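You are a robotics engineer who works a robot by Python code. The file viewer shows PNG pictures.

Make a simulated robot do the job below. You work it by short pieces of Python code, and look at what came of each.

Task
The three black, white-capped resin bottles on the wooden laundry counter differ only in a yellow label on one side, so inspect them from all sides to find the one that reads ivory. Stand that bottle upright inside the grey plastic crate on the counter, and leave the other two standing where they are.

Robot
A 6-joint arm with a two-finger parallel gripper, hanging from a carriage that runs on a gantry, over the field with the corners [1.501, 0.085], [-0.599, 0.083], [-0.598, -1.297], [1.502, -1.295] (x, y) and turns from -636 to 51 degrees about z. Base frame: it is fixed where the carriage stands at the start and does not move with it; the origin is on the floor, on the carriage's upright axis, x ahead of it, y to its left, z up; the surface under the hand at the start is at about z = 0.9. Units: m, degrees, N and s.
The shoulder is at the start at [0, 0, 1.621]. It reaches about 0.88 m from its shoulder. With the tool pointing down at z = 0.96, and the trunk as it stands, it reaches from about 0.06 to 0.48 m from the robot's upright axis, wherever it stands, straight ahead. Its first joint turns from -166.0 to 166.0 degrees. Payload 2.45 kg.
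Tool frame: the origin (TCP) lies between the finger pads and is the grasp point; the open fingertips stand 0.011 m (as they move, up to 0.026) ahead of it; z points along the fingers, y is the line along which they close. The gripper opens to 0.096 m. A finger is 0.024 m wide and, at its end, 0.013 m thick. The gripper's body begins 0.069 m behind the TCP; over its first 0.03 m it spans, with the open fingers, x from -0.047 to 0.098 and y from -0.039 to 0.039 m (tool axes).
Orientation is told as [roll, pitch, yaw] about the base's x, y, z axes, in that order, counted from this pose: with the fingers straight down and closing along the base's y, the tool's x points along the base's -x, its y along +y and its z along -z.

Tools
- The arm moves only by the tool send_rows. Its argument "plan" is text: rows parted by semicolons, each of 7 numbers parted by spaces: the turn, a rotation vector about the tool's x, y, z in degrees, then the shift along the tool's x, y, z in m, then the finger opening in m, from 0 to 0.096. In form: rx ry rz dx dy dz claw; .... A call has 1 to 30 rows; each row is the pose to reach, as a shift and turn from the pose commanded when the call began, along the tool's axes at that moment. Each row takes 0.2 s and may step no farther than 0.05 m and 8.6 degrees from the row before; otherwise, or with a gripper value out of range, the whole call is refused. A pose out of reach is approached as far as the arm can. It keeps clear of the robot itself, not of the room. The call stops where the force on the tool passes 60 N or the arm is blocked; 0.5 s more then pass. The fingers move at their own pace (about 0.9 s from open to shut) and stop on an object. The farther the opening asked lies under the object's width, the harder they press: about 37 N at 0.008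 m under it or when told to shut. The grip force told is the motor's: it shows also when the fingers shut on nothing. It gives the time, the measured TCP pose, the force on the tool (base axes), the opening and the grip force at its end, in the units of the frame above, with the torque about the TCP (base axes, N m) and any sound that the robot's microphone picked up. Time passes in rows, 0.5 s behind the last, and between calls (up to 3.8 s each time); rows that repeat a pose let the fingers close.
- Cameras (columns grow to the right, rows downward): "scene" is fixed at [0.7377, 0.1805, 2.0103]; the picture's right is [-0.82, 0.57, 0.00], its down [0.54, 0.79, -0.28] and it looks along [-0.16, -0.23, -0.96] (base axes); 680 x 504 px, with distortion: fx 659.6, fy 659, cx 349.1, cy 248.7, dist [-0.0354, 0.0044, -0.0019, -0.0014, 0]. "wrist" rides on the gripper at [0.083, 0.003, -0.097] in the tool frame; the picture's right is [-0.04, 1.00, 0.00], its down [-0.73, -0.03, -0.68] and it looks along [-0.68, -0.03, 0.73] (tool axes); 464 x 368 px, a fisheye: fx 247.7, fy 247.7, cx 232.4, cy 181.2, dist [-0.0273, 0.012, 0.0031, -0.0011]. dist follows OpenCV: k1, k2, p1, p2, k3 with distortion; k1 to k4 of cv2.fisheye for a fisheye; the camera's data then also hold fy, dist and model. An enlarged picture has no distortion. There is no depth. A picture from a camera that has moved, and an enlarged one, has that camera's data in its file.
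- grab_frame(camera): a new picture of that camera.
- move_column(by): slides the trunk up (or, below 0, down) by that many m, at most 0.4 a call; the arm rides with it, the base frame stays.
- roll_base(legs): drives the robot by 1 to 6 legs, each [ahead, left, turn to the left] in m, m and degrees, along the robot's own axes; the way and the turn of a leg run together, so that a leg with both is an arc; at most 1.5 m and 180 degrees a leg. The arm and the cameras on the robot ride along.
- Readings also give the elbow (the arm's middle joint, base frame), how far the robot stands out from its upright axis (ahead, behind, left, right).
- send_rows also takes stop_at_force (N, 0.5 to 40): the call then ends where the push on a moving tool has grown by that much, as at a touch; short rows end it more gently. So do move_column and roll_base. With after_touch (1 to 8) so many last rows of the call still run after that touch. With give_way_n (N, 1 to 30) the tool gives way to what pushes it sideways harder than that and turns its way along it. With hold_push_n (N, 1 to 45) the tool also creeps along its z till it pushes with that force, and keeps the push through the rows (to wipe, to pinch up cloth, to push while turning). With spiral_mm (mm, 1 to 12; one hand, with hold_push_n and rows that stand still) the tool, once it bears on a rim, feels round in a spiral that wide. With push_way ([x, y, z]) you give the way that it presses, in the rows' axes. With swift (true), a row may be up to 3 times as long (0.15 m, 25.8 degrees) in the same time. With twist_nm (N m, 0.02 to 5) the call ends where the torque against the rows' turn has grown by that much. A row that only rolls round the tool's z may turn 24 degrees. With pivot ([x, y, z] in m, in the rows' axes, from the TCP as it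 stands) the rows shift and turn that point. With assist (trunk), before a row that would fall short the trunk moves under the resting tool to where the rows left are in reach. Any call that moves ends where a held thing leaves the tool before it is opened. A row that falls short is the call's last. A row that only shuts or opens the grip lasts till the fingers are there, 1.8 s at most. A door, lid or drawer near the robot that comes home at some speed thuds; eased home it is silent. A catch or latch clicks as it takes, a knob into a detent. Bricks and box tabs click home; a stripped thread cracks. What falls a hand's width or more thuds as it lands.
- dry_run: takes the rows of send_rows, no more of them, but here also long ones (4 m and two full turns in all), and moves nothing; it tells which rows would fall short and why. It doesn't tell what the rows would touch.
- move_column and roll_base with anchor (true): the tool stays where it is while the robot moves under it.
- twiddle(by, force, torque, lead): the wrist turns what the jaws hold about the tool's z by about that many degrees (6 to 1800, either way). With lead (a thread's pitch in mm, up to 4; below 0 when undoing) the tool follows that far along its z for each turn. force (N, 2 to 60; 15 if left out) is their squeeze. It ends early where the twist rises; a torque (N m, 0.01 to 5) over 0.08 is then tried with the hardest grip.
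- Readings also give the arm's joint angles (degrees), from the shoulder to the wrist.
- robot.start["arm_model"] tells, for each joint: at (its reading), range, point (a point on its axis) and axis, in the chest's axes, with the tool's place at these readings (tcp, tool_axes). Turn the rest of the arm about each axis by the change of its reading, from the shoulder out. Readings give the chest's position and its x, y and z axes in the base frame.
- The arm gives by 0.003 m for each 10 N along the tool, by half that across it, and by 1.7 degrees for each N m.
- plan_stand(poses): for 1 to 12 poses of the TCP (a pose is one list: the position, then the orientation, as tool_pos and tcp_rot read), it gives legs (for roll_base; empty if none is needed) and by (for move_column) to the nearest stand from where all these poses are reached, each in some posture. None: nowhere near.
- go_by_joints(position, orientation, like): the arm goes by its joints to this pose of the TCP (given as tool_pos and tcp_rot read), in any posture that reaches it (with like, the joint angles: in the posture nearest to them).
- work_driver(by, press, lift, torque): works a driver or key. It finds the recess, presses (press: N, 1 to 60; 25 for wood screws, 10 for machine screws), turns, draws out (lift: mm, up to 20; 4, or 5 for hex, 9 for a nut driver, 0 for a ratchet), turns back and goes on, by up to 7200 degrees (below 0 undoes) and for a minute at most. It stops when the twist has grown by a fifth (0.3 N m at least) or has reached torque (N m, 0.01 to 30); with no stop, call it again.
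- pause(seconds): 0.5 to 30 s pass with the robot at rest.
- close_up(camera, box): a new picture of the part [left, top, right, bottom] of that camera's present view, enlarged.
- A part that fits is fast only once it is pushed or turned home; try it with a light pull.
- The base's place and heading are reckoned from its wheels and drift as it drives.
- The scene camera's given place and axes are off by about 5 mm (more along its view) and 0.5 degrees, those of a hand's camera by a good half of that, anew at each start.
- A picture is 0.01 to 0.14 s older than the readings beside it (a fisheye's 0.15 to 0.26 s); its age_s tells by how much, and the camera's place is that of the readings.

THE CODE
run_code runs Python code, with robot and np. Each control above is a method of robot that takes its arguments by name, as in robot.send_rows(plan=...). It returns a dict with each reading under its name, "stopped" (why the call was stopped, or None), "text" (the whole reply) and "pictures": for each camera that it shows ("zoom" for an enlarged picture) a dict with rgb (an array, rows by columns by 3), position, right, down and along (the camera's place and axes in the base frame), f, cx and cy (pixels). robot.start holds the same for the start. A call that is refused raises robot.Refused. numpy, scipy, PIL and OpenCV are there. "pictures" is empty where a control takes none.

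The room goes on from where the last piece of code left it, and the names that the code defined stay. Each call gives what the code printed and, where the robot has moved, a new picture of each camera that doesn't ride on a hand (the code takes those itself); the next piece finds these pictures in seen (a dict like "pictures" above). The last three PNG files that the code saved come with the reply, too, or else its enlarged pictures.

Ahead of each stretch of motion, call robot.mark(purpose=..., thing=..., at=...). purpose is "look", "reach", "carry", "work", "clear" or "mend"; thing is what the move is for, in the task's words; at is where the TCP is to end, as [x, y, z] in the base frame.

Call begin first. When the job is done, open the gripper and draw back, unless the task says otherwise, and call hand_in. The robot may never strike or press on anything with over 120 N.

Request:
begin()

```text
The code runs in /workdir/runs/start0.
t: 0.0
tool_pos: [0.5093, -0.1375, 1.1673]
tcp_rot: [0.0, 0.0, 0.1]
contact_force: [0.6, -0.2, 0.5]
moment: [0.02, 0.04, 0.0]
opening: 0.0961
finger_force: 0.0
joint angles: [15.1, 33.3, 0.0, 71.6, 0.0, -105.0, -15.1]
elbow: [0.217, -0.0582, 1.3448]
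trunk travel left (down, up): [-0.575, 0.027]
robot x, y, heading: [0.0019, 0.0003, 0.1]
stands out: [0.557, 0.094, 0.112, 0.207]
chest position: [0.0017, 0.0005, 1.6209]
chest axes: [[1.0, 0.0, 0.0], [0.0, 1.0, 0.0], [0.0, 0.0, 1.0]]
at 0 s; pictures: scene
```

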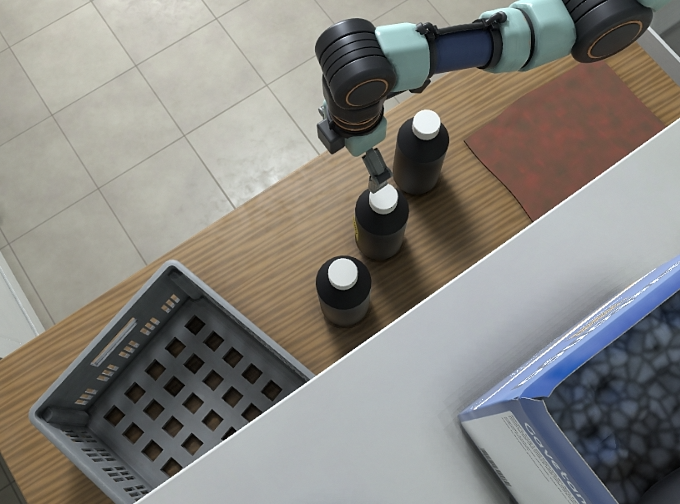

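```python
from PIL import Image
import cv2
print({k:v for k,v in robot.start.items() if k not in('pictures','text')})
for c,p in robot.start['pictures'].items():
    print(c,{k:v for k,v in p.items() if k!='rgb'})
w=robot.grab_frame(camera='wrist')
print(w['text'])
p=w['pictures']['wrist']; print({k:v for k,v in p.items() if k!='rgb'})
W0=p
Image.fromarray(p['rgb']).resize((1392,1104),Image.LANCZOS).save('w0.png')
z=robot.close_up(camera='scene',box=[290,90,480,340])
print({k:v for k,v in z['pictures']['zoom'].items() if k!='rgb'})
Z0=z['pictures']['zoom']
Image.fromarray(z['pictures']['zoom']['rgb']).save('z0.png')
s=robot.grab_frame(camera='scene'); S0=s['pictures']['scene']
Image.fromarray(S0['rgb']).resize((1360,1008),Image.LANCZOS).save('s0.png')
```

```text
{'stopped': None, 't': 0.0, 'tool_pos': [0.5093, -0.1375, 1.1673], 'tcp_rot': [0.0, 0.0, 0.1], 'contact_force': [0.6, -0.2, 0.5], 'moment': [0.02, 0.04, 0.0], 'opening': 0.0961, 'finger_force': 0.0, 'joint angles': [15.1, 33.3, 0.0, 71.6, 0.0, -105.0, -15.1], 'elbow': [0.217, -0.0582, 1.3448], 'trunk travel left (down, up)': [-0.575, 0.027], 'robot x, y, heading': [0.0019, 0.0003, 0.1], 'stands out': [0.557, 0.094, 0.112, 0.207], 'chest position': [0.0017, 0.0005, 1.6209], 'chest axes': [[1.0, 0.0, 0.0], [0.0, 1.0, 0.0], [0.0, 0.0, 1.0]], 'arm_model': {'at': [15.06, 33.35, 0.0, 71.63, 0.0, -104.97, -15.06], 'range': [[-164.0, 164.0], [-66.0, 124.0], [0.0, 0.0], [2.0, 147.0], [-164.0, 164.0], [-115.0, 55.0], [-172.0, 172.0]], 'point': [[0.0, 0.0, 0.1009], [0.0, 0.0, 0.0], [0.0564, -0.0152, -0.0887], [0.2173, -0.0585, -0.2757], [0.3172, -0.0853, -0.2857], [0.51, -0.1372, -0.2323], [0.51, -0.1372, -0.3023]], 'axis': [[0.0, 0.0, -1.0], [-0.2598, -0.9657, 0.0], [0.0, 0.0, 0.0], [-0.2598, -0.9657, 0.0], [0.9329, -0.251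, 0.2584], [-0.2599, -0.9656, 0.0], [0.0, 0.0, -1.0]], 'slides': [False, False, False, False, False, False, False], 'tcp': [0.51, -0.1372, -0.4539], 'tool_axes': [[-1.0, 0.0, 0.0], [0.0, 1.0, 0.0], [0.0, 0.0, -1.0]]}}
scene {'position': array([0.7377, 0.1805, 2.0103]), 'right': array([-0.823,  0.568,  0.   ]), 'down': array([ 0.5448,  0.7894, -0.2829]), 'along': array([-0.1607, -0.2328, -0.9592]), 'f': 659.6, 'cx': 349.1, 'cy': 248.7, 'fy': 659.0, 'dist': array([-0.0354,  0.0044, -0.0019, -0.0014,  0.    ]), 'model': 'radial', 'age_s': 0.025}
wrist {'position': array([ 0.4279, -0.1322,  1.2641]), 'right': array([3.850e-02, 9.993e-01, 2.000e-04]), 'down': array([ 0.7334, -0.0283,  0.6792]), 'along': array([ 0.6787, -0.026 , -0.734 ]), 'f': 247.7, 'cx': 232.4, 'cy': 181.2, 'fy': 247.7, 'dist': array([-0.0273,  0.012 ,  0.0031, -0.0011]), 'model': 'fisheye', 'age_s': 0.2}
taken
{'position': array([ 0.4279, -0.1322,  1.2641]), 'right': array([3.850e-02, 9.993e-01, 2.000e-04]), 'down': array([ 0.7334, -0.0283,  0.6792]), 'along': array([ 0.6787, -0.026 , -0.734 ]), 'f': 247.7, 'cx': 232.4, 'cy': 181.2, 'fy': 247.7, 'dist': array([-0.0273,  0.012 ,  0.0031, -0.0011]), 'model': 'fisheye', 'age_s': 0.2}
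{'position': array([0.7377, 0.1805, 2.0103]), 'right': array([-0.823,  0.568,  0.   ]), 'down': array([ 0.5448,  0.7894, -0.2829]), 'along': array([-0.1607, -0.2328, -0.9592]), 'f': 1332.0, 'cx': 267.0, 'cy': 321.4, 'age_s': 0.025}
at 0 s; pictures: w0.png, z0.png, s0.png
```

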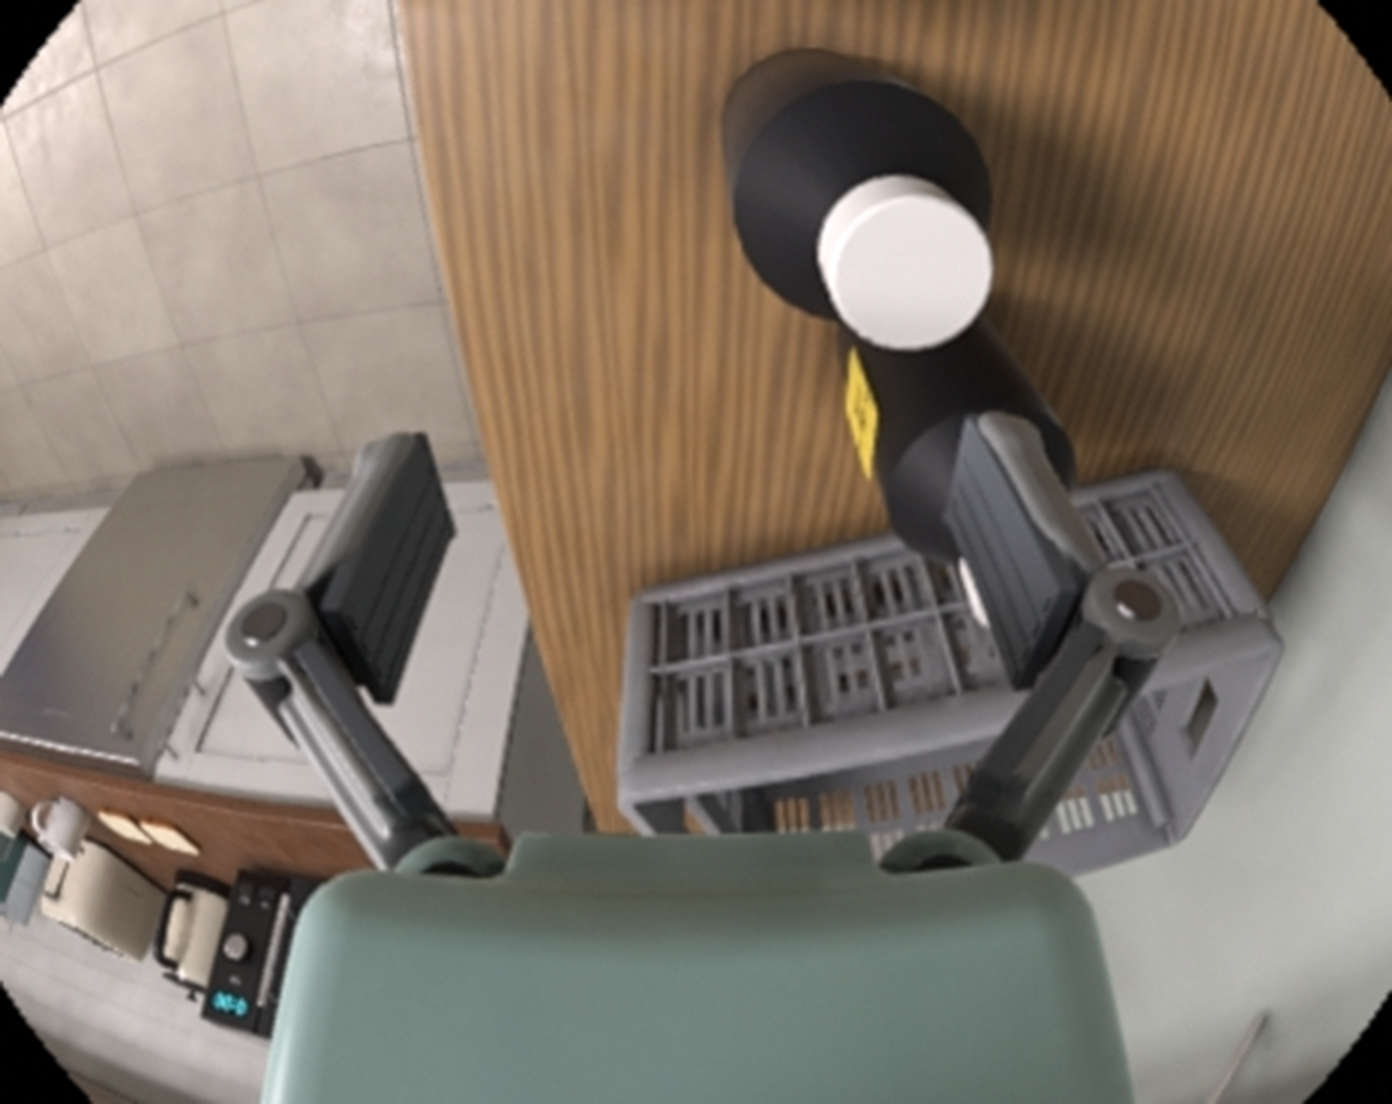

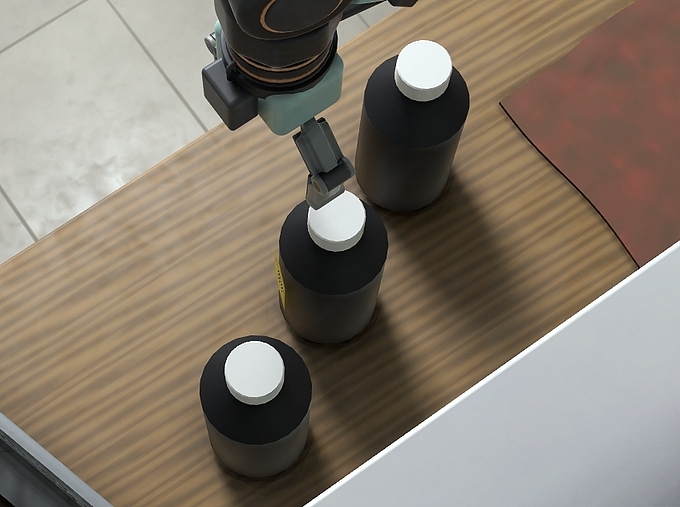

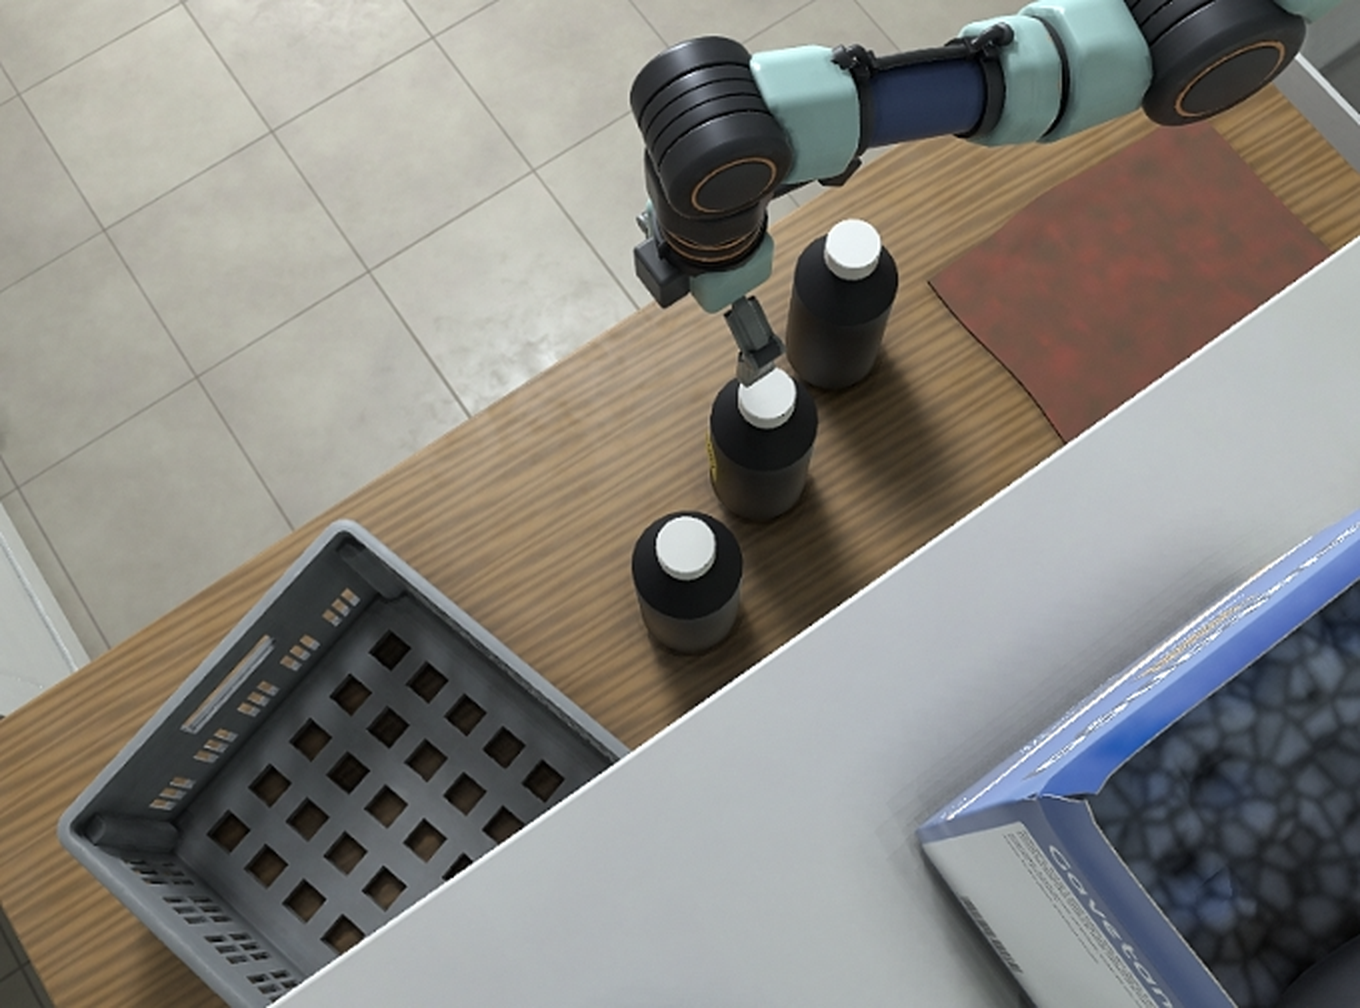

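```python
def ray(p,u,v):
    m=p.get('model')
    K=np.array([[p['f'],0,p['cx']],[0,p.get('fy',p['f']),p['cy']],[0,0,1.]])
    pt=np.array([[[u,v]]],float)
    if m=='fisheye': x,y=cv2.fisheye.undistortPoints(pt,K,np.array(p['dist'],float))[0,0]
    elif m=='radial': x,y=cv2.undistortPoints(pt,K,np.array(p['dist'],float))[0,0]
    else: x,y=(u-p['cx'])/p['f'],(v-p['cy'])/p['f']
    d=x*p['right']+y*p['down']+p['along']
    return d/np.linalg.norm(d)
def atz(p,u,v,z):
    d=ray(p,u,v); o=np.array(p['position']); return o+d*(z-o[2])/d[2]
def proj(p,X):
    X=np.atleast_2d(np.array(X,float))-p['position']
    c=np.stack([X@p['right'],X@p['down'],X@p['along']],1)
    K=np.array([[p['f'],0,p['cx']],[0,p.get('fy',p['f']),p['cy']],[0,0,1.]])
    m=p.get('model')
    if m=='fisheye':
        r=np.hypot(c[:,0],c[:,1]); th=np.arctan2(r,c[:,2]); k=p['dist']
        td=th*(1+k[0]*th**2+k[1]*th**4+k[2]*th**6+k[3]*th**8)
        return np.stack([K[0,0]*td*c[:,0]/r+K[0,2],K[1,1]*td*c[:,1]/r+K[1,2]],1)
    D=np.array(p['dist'],float) if m=='radial' else np.zeros(5)
    return cv2.projectPoints(c.reshape(-1,1,3),np.zeros(3),np.zeros(3),K,D)[0].reshape(-1,2)
def tri(*obs):
    A=np.zeros((3,3));b=np.zeros(3)
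    for p,u,v in obs:
        d=ray(p,u,v);M=np.eye(3)-np.outer(d,d);A+=M;b+=M@p['position']
    X=np.linalg.solve(A,b)
    return X,[float(np.linalg.norm(np.cross(X-p['position'],ray(p,u,v)))) for p,u,v in obs]
print('mid cap',tri((Z0,337,216),(W0,912/3-.33,269/3-.33)))
for z in (1.08,1.1,1.12):
  print(z,[atz(Z0,u,v,z).round(3) for u,v in((424,64),(337,216),(254,369))])
print('counter edge',[atz(S0,u/2,v/2,0.9).round(3) for u,v in((0,718),(640,308))],[atz(W0,u/3,v/3,0.9).round(3) for u,v in((400,0),(480,420),(590,820))])
print('wall',[atz(W0,u/3,v/3,0.9).round(3) for u,v in((1390,370),(1270,600))])
for z in (1.3,1.4,1.5,1.6,1.7):
  print('shelf',z,[atz(S0,u/2,v/2,z).round(3) for u,v in((272,1006),(1358,238))])
a=robot.close_up(camera='scene',box=[335,195,395,255]); Image.fromarray(a['pictures']['zoom']['rgb']).save('a.png')
a=robot.close_up(camera='wrist',box=[255,105,325,170]); Image.fromarray(a['pictures']['zoom']['rgb']).save('b.png')
```

```text
mid cap (array([ 0.49551534, -0.08048187,  1.09061064]), [0.0005515319416801117, 0.0005515319416801044])
1.08 [array([ 0.364, -0.147,  1.08 ]), array([ 0.492, -0.083,  1.08 ]), array([ 0.61 , -0.021,  1.08 ])]
1.1 [array([ 0.372, -0.14 ,  1.1  ]), array([ 0.498, -0.077,  1.1  ]), array([ 0.613, -0.017,  1.1  ])]
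1.12 [array([ 0.38 , -0.133,  1.12 ]), array([ 0.503, -0.072,  1.12 ]), array([ 0.615, -0.013,  1.12 ])]
counter edge [array([ 1.147, -0.263,  0.9  ]), array([ 0.493, -0.268,  0.9  ])] [array([ 0.411, -0.272,  0.9  ]), array([ 0.659, -0.271,  0.9  ]), array([ 1.18 , -0.281,  0.9  ])]
wall [array([0.604, 0.394, 0.9  ]), array([0.858, 0.393, 0.9  ])]
shelf 1.3 [array([0.95 , 0.107, 1.3  ]), array([0.199, 0.1  , 1.3  ])]
shelf 1.4 [array([0.92 , 0.118, 1.4  ]), array([0.275, 0.112, 1.4  ])]
shelf 1.5 [array([0.89 , 0.128, 1.5  ]), array([0.351, 0.123, 1.5  ])]
shelf 1.6 [array([0.86 , 0.138, 1.6  ]), array([0.426, 0.134, 1.6  ])]
shelf 1.7 [array([0.831, 0.149, 1.7  ]), array([0.502, 0.145, 1.7  ])]
at 0 s; pictures: a.png, b.png
```

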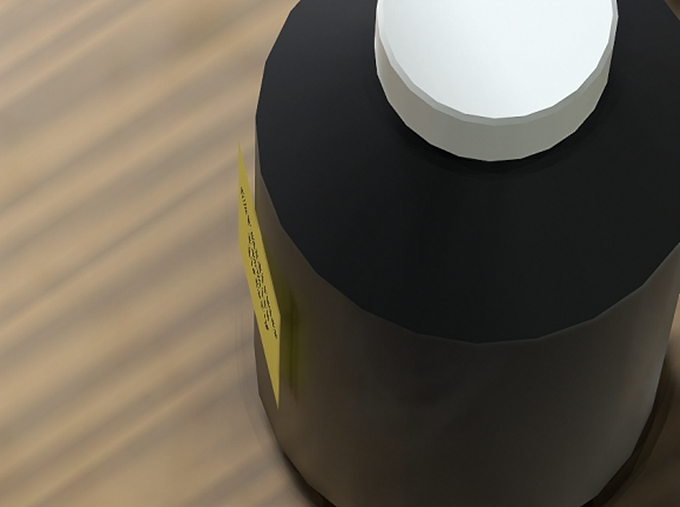

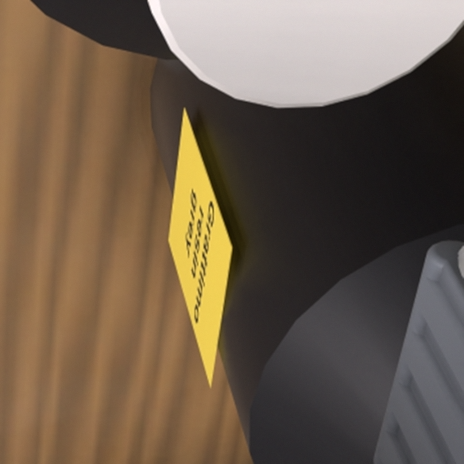

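```python
a=robot.close_up(camera='scene',box=[345,210,370,248]); A=a['pictures']['zoom']; print(A['rgb'].shape,A['f']);Image.fromarray(A['rgb']).save('a.png')
a=robot.close_up(camera='scene',box=[380,100,465,200]); Image.fromarray(a['pictures']['zoom']['rgb']).save('b.png')
a=robot.close_up(camera='wrist',box=[270,112,305,165]); Image.fromarray(a['pictures']['zoom']['rgb']).save('c.png')
```

```text
(507, 680, 3) 8791.2
at 0 s; pictures: a.png, b.png, c.png
```

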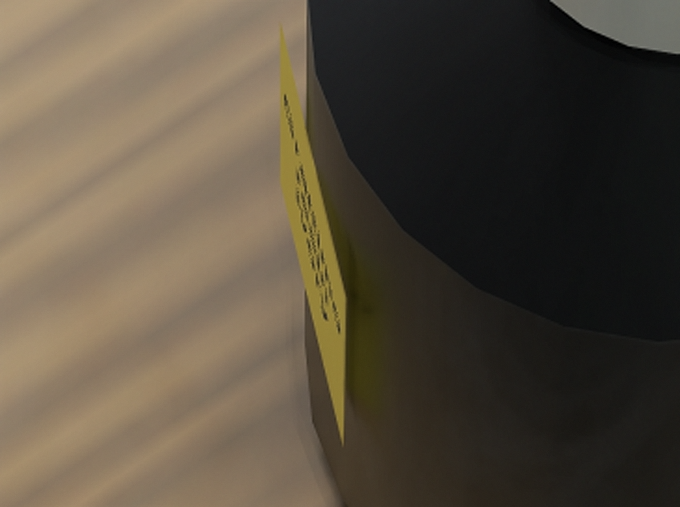

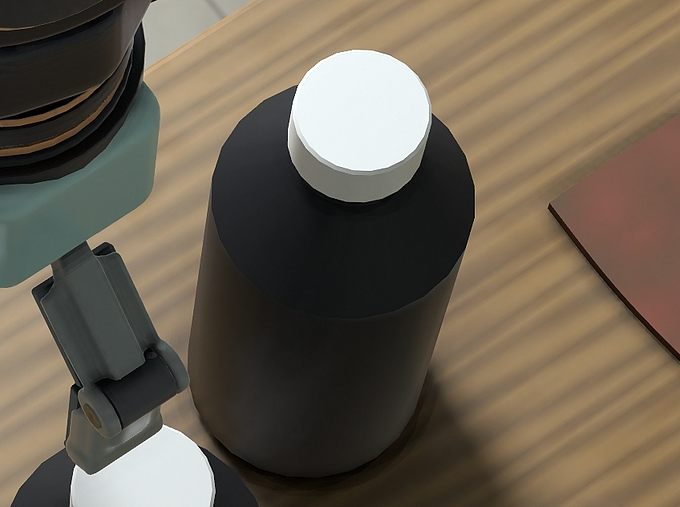

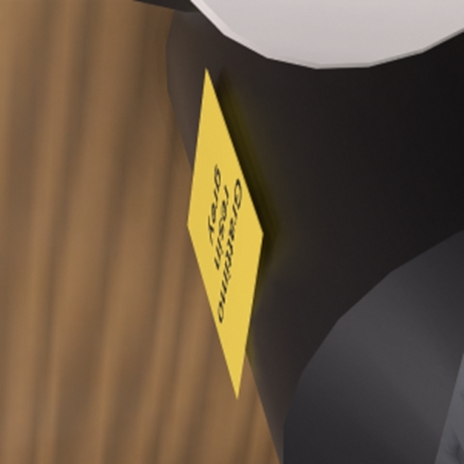

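```python
ims=[]
for i in range(6):
    a=robot.close_up(camera='scene',box=[345,210,370,248]); ims.append(a['pictures']['zoom']['rgb'].astype(np.float32))
M=np.mean(ims,0)
src=np.float32([[280,25],[347,297],[344,446],[281,185]]); dst=np.float32([[50,50],[750,50],[750,500],[50,500]])
H=cv2.getPerspectiveTransform(src,dst)
o=cv2.warpPerspective(M,H,(800,550),flags=cv2.INTER_CUBIC)
Image.fromarray(np.clip(o*1.5,0,255).astype(np.uint8)).save('a.png')
```

```text
at 0 s; pictures: a.png
```

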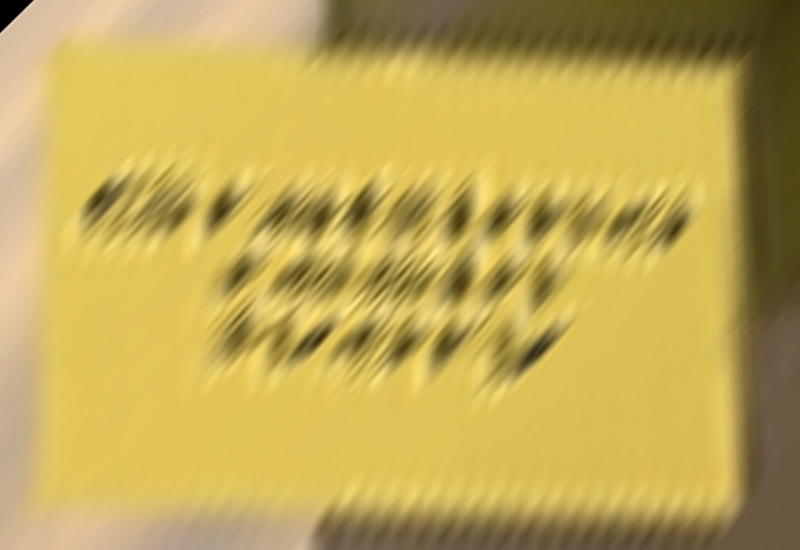

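```python
rng=np.random.default_rng(0)
def Kof(p): return np.array([[p['f'],0,p['cx']],[0,p['f'],p['cy']],[0,0,1.]])
def Rof(p): return np.array([p['right'],p['down'],p['along']])
outs=[]
for i in range(40):
    cx=357+rng.uniform(-8,8); cy=229+rng.uniform(-8,8); h=rng.uniform(25,45)
    a=robot.close_up(camera='scene',box=[int(cx-h*1.3),int(cy-h),int(cx+h*1.3),int(cy+h)])['pictures']['zoom']
    T=Kof(A)@Rof(A)@np.linalg.inv(Rof(a))@np.linalg.inv(Kof(a))
    outs.append(cv2.warpPerspective(a['rgb'].astype(np.float32),H@T,(800,550),flags=cv2.INTER_CUBIC))
o=np.mean(outs,0)
g=o[...,:2].mean(2); g=np.clip((g-np.percentile(g[150:400,70:720],1))/(np.percentile(g[150:400,70:720],90)-np.percentile(g[150:400,70:720],1)),0,1)
Image.fromarray((g*255).astype(np.uint8)).resize((400,275),Image.LANCZOS).save('a.png')
Image.fromarray(np.clip(o*1.5,0,255).astype(np.uint8)).save('b.png')
```

```text
at 0 s; pictures: a.png, b.png
```

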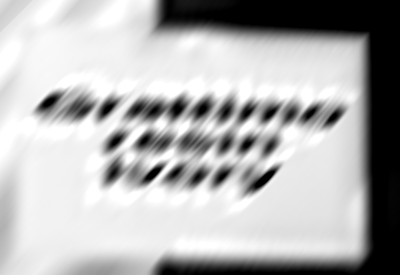

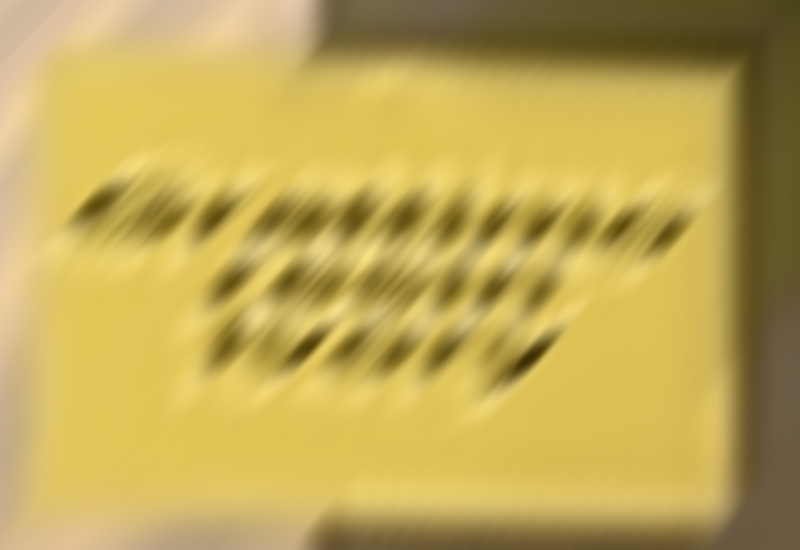

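```python
print('rim corner',tri((S0,343/2,522/2),(W0,624/3,790/3)))
for z in (1.02,1.04,1.06,1.08):
    print(z,'scene rim',[atz(S0,u/2,v/2,z).round(3) for u,v in((343,518),(56,830),(630,750),(235,1005))],'wrist',[atz(W0,u/3,v/3,z).round(3) for u,v in((620,790),(1280,640),(1180,840))])
print('bottom wrist',[atz(W0,u/3,v/3,0.9).round(3) for u,v in((635,597),(1170,472))])
print('holes',[atz(S0,u/2,v/2,0.905).round(3) for u,v in((389,650),(228,832),(543,780),(344,936),(386,806),(425,841))])
a=robot.close_up(camera='scene',box=[10,240,330,504]); ZC=a['pictures']['zoom']; Image.fromarray(ZC['rgb']).resize((1360,1014),Image.LANCZOS).save('a.png')
a=robot.close_up(camera='wrist',box=[190,130,440,320]); ZW=a['pictures']['zoom']; print(ZW['rgb'].shape); Image.fromarray(ZW['rgb']).resize((ZW['rgb'].shape[1]*2,ZW['rgb'].shape[0]*2),Image.LANCZOS).save('b.png')
# bottle overlay
def circ(c,r,z,n=60):
    t=np.linspace(0,2*np.pi,n); return np.stack([c[0]+r*np.cos(t),c[1]+r*np.sin(t),np.full(n,z)],1)
def draw(p,curves,s=2,name='c.png'):
    im=cv2.resize(p['rgb'],None,fx=s,fy=s,interpolation=cv2.INTER_CUBIC).copy()
    for C in curves:
        q=((proj(p,C)+.5)*s-.5).round().astype(np.int32); cv2.polylines(im,[q],False,(255,0,0),1,cv2.LINE_AA)
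    Image.fromarray(im).save(name)
B=np.array([0.4955,-0.0805])
draw(Z0,[circ(B,.02,1.091),circ(B,.02,1.073),circ(B,.039,1.04),circ(B,.039,.9)])
```

```text
rim corner (array([ 0.80834456, -0.18735029,  1.05920741]), [0.0017996990479568413, 0.0017996990479567628])
1.02 scene rim [array([ 0.809, -0.203,  1.02 ]), array([ 1.105, -0.117,  1.02 ]), array([0.725, 0.072, 1.02 ]), array([1.055, 0.063, 1.02 ])] wrist [array([ 0.883, -0.203,  1.02 ]), array([0.76, 0.26, 1.02]), array([1.109, 0.363, 1.02 ])]
1.04 scene rim [array([ 0.808, -0.196,  1.04 ]), array([ 1.098, -0.111,  1.04 ]), array([0.725, 0.075, 1.04 ]), array([1.049, 0.066, 1.04 ])] wrist [array([ 0.845, -0.197,  1.04 ]), array([0.733, 0.228, 1.04 ]), array([1.053, 0.322, 1.04 ])]
1.06 scene rim [array([ 0.807, -0.188,  1.06 ]), array([ 1.09 , -0.105,  1.06 ]), array([0.725, 0.077, 1.06 ]), array([1.043, 0.068, 1.06 ])] wrist [array([ 0.808, -0.191,  1.06 ]), array([0.706, 0.196, 1.06 ]), array([0.997, 0.282, 1.06 ])]
1.08 scene rim [array([ 0.805, -0.18 ,  1.08 ]), array([ 1.083, -0.099,  1.08 ]), array([0.725, 0.079, 1.08 ]), array([1.036, 0.07 , 1.08 ])] wrist [array([ 0.771, -0.186,  1.08 ]), array([0.679, 0.164, 1.08 ]), array([0.941, 0.241, 1.08 ])]
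bottom wrist [array([ 0.815, -0.192,  0.9  ]), array([0.708, 0.194, 0.9  ])]
holes [array([ 0.844, -0.125,  0.905]), array([ 1.031, -0.071,  0.905]), array([0.796, 0.04 , 0.905]), array([0.994, 0.053, 0.905]), array([ 0.913, -0.016,  0.905]), array([0.901, 0.026, 0.905])]
(464, 464, 3)
at 0 s; pictures: a.png, b.png, c.png
```

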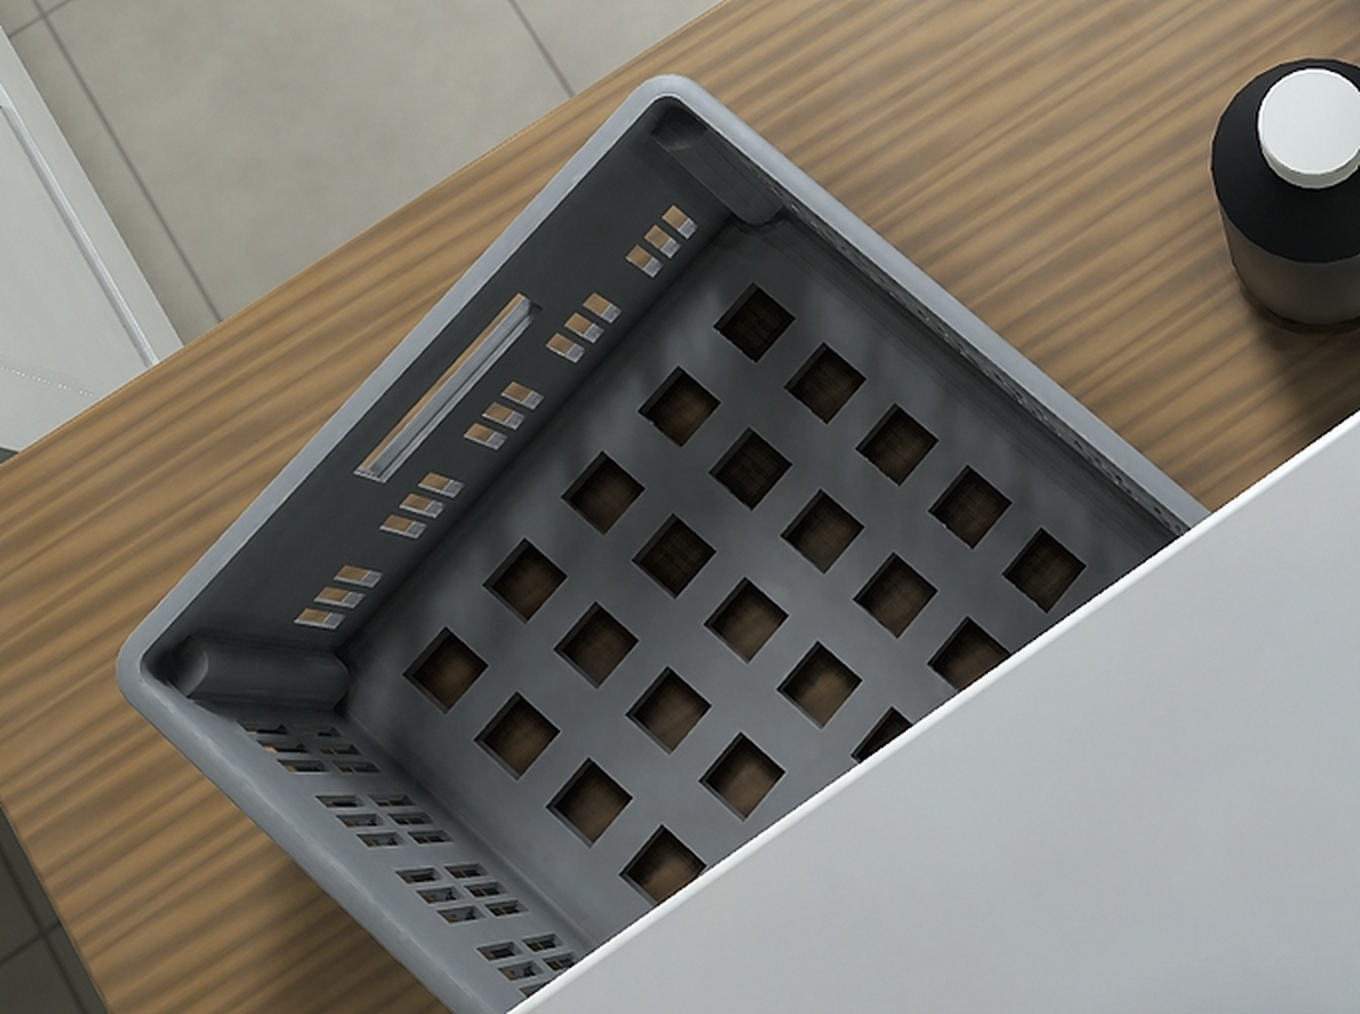

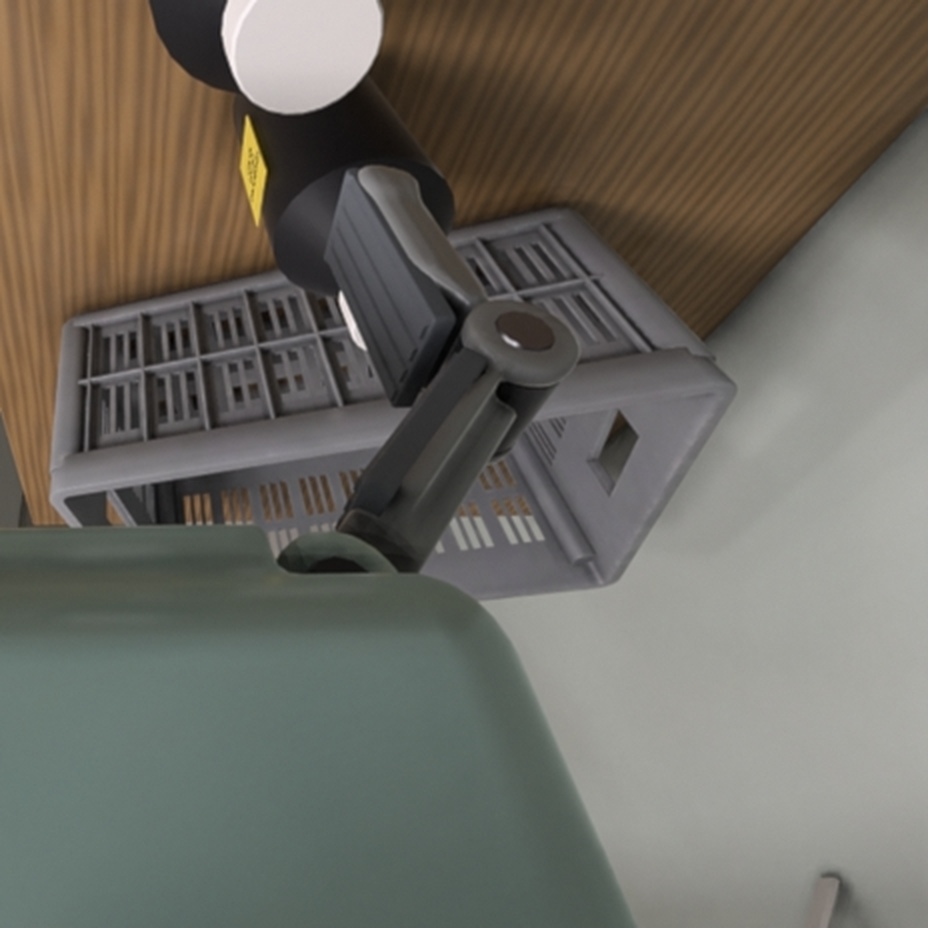

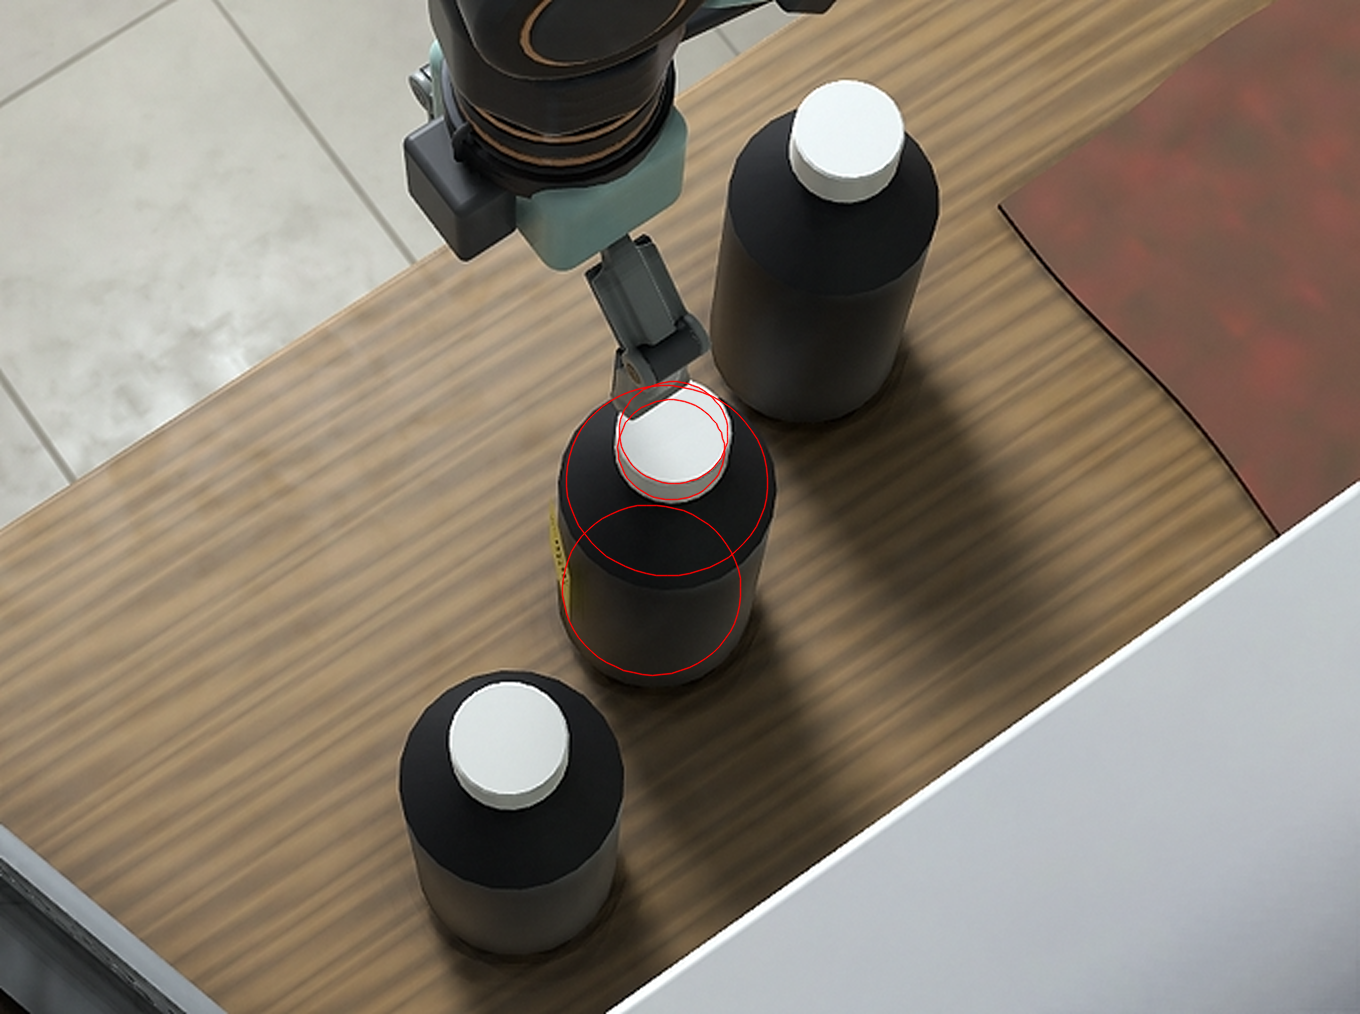

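```python
from scipy.spatial.transform import Rotation as Rot
from scipy.optimize import least_squares
R0=np.diag([-1.,1,-1])
def Rtool(rpy): return Rot.from_euler('xyz',rpy,degrees=True).as_matrix()@R0
am=robot.start['arm_model']
def fk(q):
    R=np.eye(3);t=np.zeros(3);pts=[]
    for i in range(7):
        ax=np.array(am['axis'][i]);p=np.array(am['point'][i]); pts.append(R@p+t)
        if np.linalg.norm(ax)<.5: continue
        Ri=Rot.from_rotvec(ax/np.linalg.norm(ax)*np.radians(q[i]-am['at'][i])).as_matrix()
        t=R@(p-Ri@p)+t; R=R@Ri
    return R@np.array(am['tcp'])+t,R@np.array(am['tool_axes']).T,pts
def ik(P,rpy,chest,q0):
    idx=[0,1,3,4,5,6]
    def f(x):
        q=np.zeros(7);q[idx]=x;p,R,_=fk(q)
        return np.r_[p+chest-P,0.3*Rot.from_matrix(R@Rtool(rpy).T).as_rotvec()]
    s=least_squares(f,np.array(q0)[idx]);q=np.zeros(7);q[idx]=s.x;return q.round(1),round(float(np.linalg.norm(s.fun)),4)
for r in (0.4,0.45,0.5,0.53,0.56,0.59,0.62):
    print(r,[ (z,)+tuple(ik(np.array([r,0,z]),[0,0,0],np.array([0,0,1.621]),am['at'])[0][[1,3,5]].tolist()) for z in (1.08,1.2,1.27,1.30)])
cur=robot.start
def rows_for(cur,poses,claw):
    p0=np.array(cur['tool_pos']);Rc=Rtool(cur['tcp_rot']);out=[]
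    for i,(P,rpy) in enumerate(poses):
        rv=Rot.from_matrix(Rc.T@Rtool(rpy)).as_rotvec(degrees=True); d=Rc.T@(np.array(P)-p0)
        c=claw[i] if hasattr(claw,'__len__') else claw
        out.append(' '.join('%.3f'%v for v in rv)+' '+' '.join('%.4f'%v for v in d)+' %.4f'%c)
    return '; '.join(out)
print(robot.dry_run(plan=rows_for(cur,[([0.53,-0.12,1.15],[0,0,135]),([0.4955,-0.08,1.08],[0,0,135]),([0.4955,-0.08,1.2],[0,0,135]),([0.4955,-0.08,1.29],[0,0,135]),([0.58,-0.13,1.29],[0,0,135])],0.07))['text'])
print(robot.plan_stand(poses=[[0.915,-0.03,1.29,0,0,135],[0.915,-0.03,1.085,0,0,135]])['text'])
```

```text
0.4 [(1.08, 9.6, 91.7, -101.2), (1.2, 14.6, 108.1, -122.8), (1.27, 20.7, 114.3, -134.9), (1.3, 23.9, 116.1, -140.0)]
0.45 [(1.08, 18.0, 80.0, -98.0), (1.2, 22.0, 96.9, -118.9), (1.27, 27.2, 103.0, -130.2), (1.3, 30.1, 104.8, -134.9)]
0.5 [(1.08, 27.3, 65.6, -92.8), (1.2, 29.8, 84.1, -113.9), (1.27, 34.2, 90.4, -124.6), (1.3, 36.7, 92.3, -128.9)]
0.53 [(1.08, 33.8, 54.5, -88.3), (1.2, 34.8, 75.3, -110.1), (1.27, 38.8, 81.9, -120.7), (1.3, 41.0, 83.9, -124.9)]
0.56 [(1.08, 42.2, 39.1, -81.3), (1.2, 40.4, 65.1, -105.5), (1.27, 43.7, 72.4, -116.1), (1.3, 45.7, 74.5, -120.2)]
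0.59 [(1.08, 55.6, 12.7, -67.5), (1.2, 47.1, 52.5, -99.6), (1.27, 49.4, 61.2, -110.6), (1.3, 51.2, 63.6, -114.7)]
0.62 [(1.08, 56.4, 12.7, -66.1), (1.2, 56.7, 33.5, -90.2), (1.27, 56.7, 46.7, -103.3), (1.3, 57.9, 49.8, -107.7)]
would fall short: row 4, 5 (row 4: joint 5 at its end (1 is at the shoulder); short by 0.079 m and 0.0 degrees; another posture of the arm reaches the last pose; with assist the robot looks for a place from which the rows are in reach)
legs: None
by: None
at 0 s; pictures: scene
```

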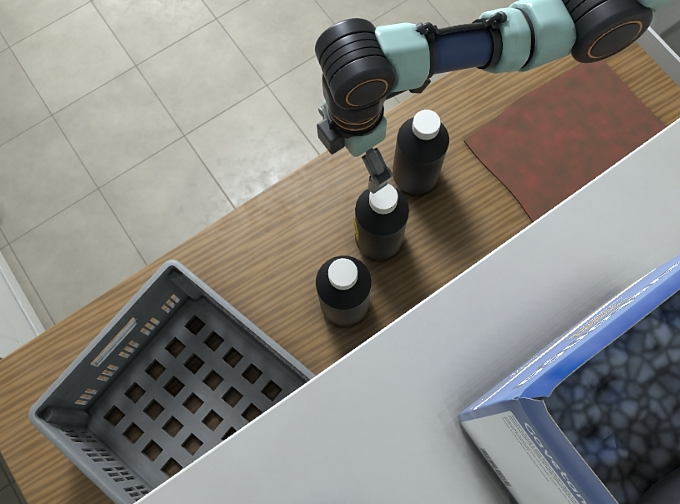

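```python
def ease(n,a=0.2):
    t=(np.arange(n)+.5)/n; v=np.minimum(1,np.minimum(t,1-t)/a); s=np.cumsum(v); return s/s[-1]
p0=np.array(cur['tool_pos']); P1=np.array([0.528,-0.105,1.14]); s=ease(20,0.15)
poses=[(p0+(P1-p0)*k,[0,0,0.1+139.9*k]) for k in s]
plan=rows_for(cur,poses,[0.096-0.02*k for k in s])
print(robot.dry_run(plan=plan)['text'])
robot.mark(purpose='reach',thing='middle resin bottle (reading its yellow label on the way in)',at=P1.tolist())
cur=robot.send_rows(plan=plan); print(cur['text'])
W1=robot.grab_frame(camera='wrist')['pictures']['wrist']
Image.fromarray(W1['rgb']).resize((1392,1104),Image.LANCZOS).save('a.png')
u,v=proj(W1,[0.535,-0.099,0.98])[0]; print(u,v)
z=robot.close_up(camera='wrist',box=[int(u-40),max(0,int(v-40)),int(u+40),int(v+40)])['pictures']['zoom']
Image.fromarray(z['rgb']).rotate(180).resize((928,928),Image.LANCZOS).save('b.png')
```

```text
every row is in reach
t: 4.7
tool_pos: [0.5281, -0.1052, 1.1401]
tcp_rot: [0.2, 0.1, 139.9]
contact_force: [0.2, 0.9, -0.2]
moment: [0.02, -0.01, 0.03]
opening: 0.0761
finger_force: 0.1
joint angles: [11.1, 35.0, 0.0, 63.6, -0.2, -98.7, -151.1]
elbow: [0.2301, -0.0436, 1.3502]
joints allow a turn about the tool's z of: [320.0, -20.0]
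trunk travel left (down, up): [-0.575, 0.027]
robot x, y, heading: [0.0019, 0.0003, 0.1]
stands out: [0.616, 0.094, 0.112, 0.186]
chest position: [0.0017, 0.0005, 1.6209]
chest axes: [[1.0, 0.0, 0.0], [0.0, 1.0, 0.0], [0.0, 0.0, 1.0]]
223.92376378452363 72.95775353356666
at 5 s; pictures: scene, a.png, b.png
```

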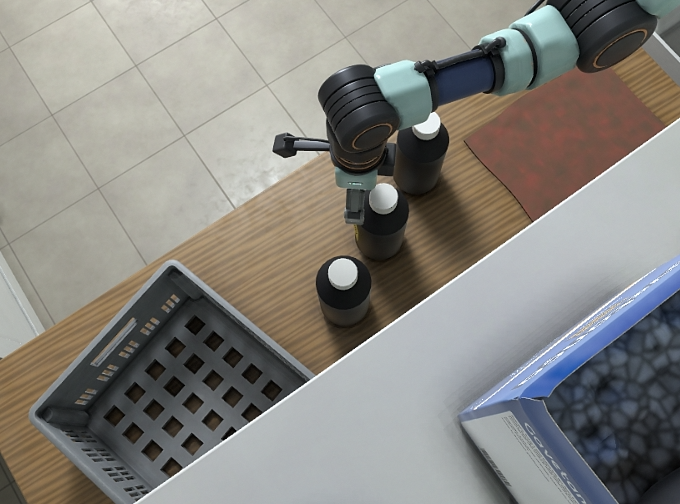

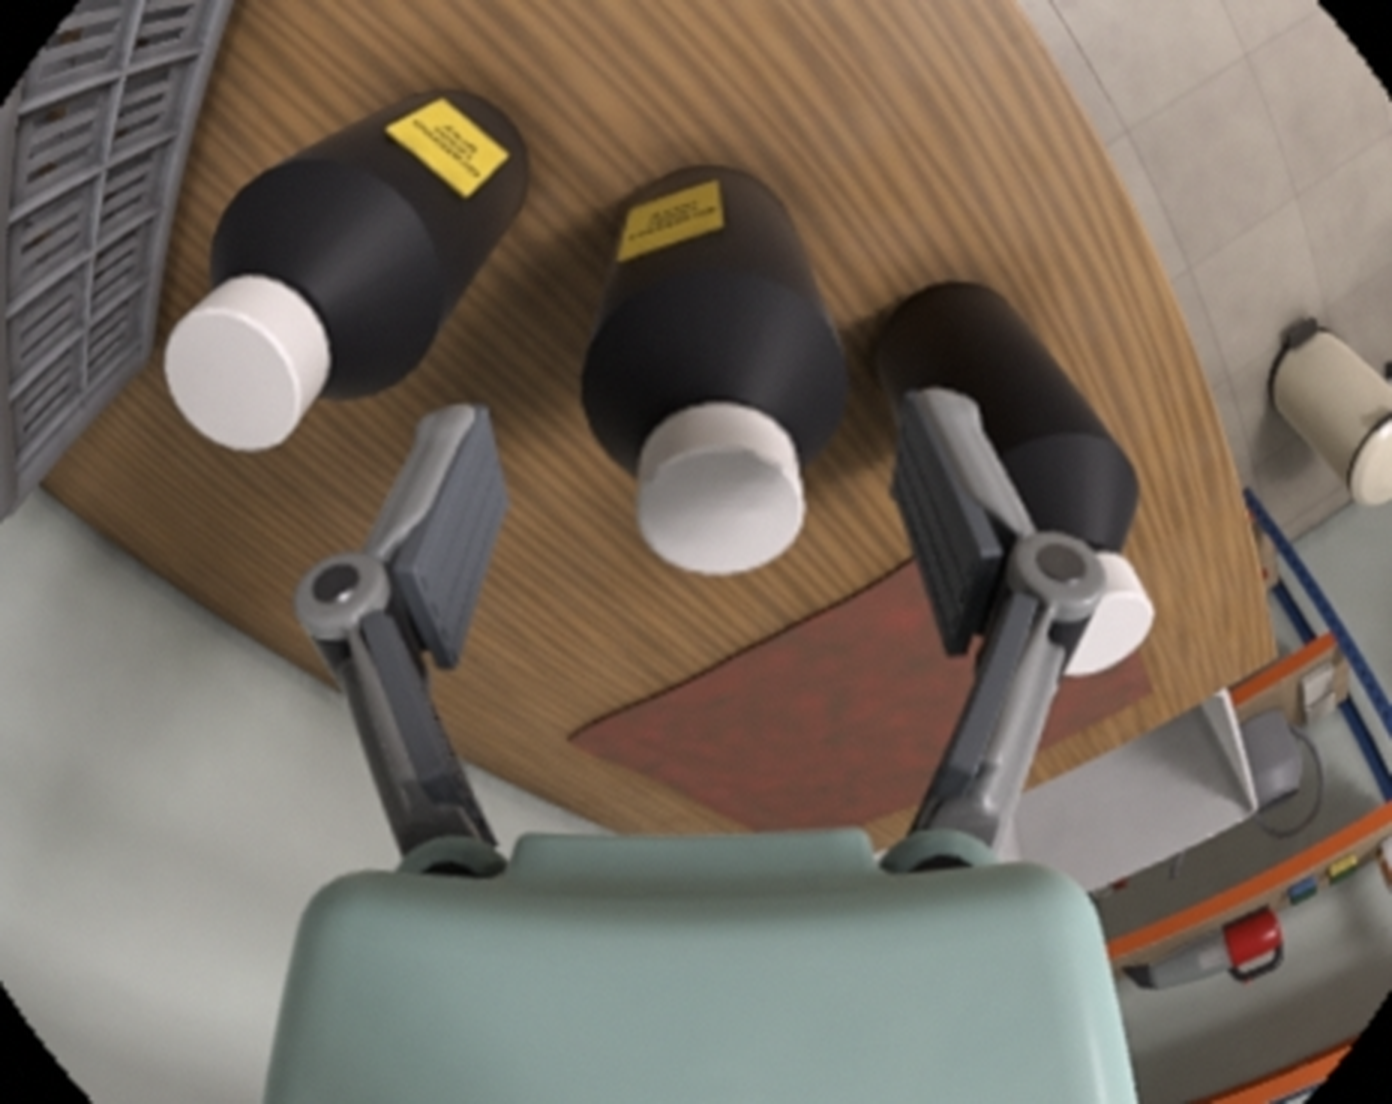

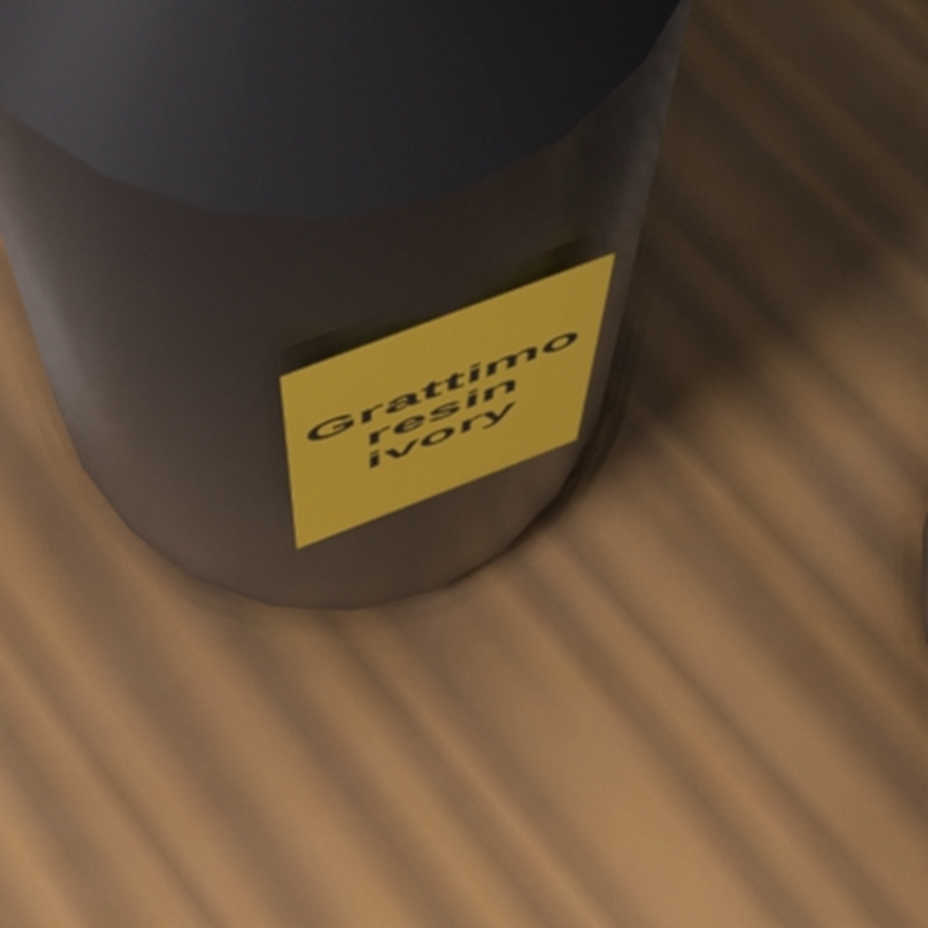

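```python
print(tri((W0,912/3-.33,269/3-.33),(W1,721/3-.33,511/3-.33)))
print(tri((W0,912/3-.33,269/3-.33),(W1,721/3-.33,511/3-.33),(Z0,337,216)))
B=tri((W0,912/3-.33,269/3-.33),(W1,721/3-.33,511/3-.33))[0]
z=robot.close_up(camera='wrist',box=[180,80,300,200])['pictures']['zoom']; ZB=z
cs=[circ(B,.0212,B[2]-.001),circ(B,.0212,B[2]-.021),circ(B,.042,1.033),circ(B,.042,.9)]
draw(z,cs,2,'a.png'); draw(W0,cs,3,'b.png')
```

```text
(array([ 0.49495212, -0.0818083 ,  1.09274958]), [0.00028225909032354095, 0.0002822590903234878])
(array([ 0.49499681, -0.08085761,  1.09135645]), [0.0006338672486130533, 0.0010470299979692648, 0.001006904632516938])
at 5 s; pictures: a.png, b.png
```

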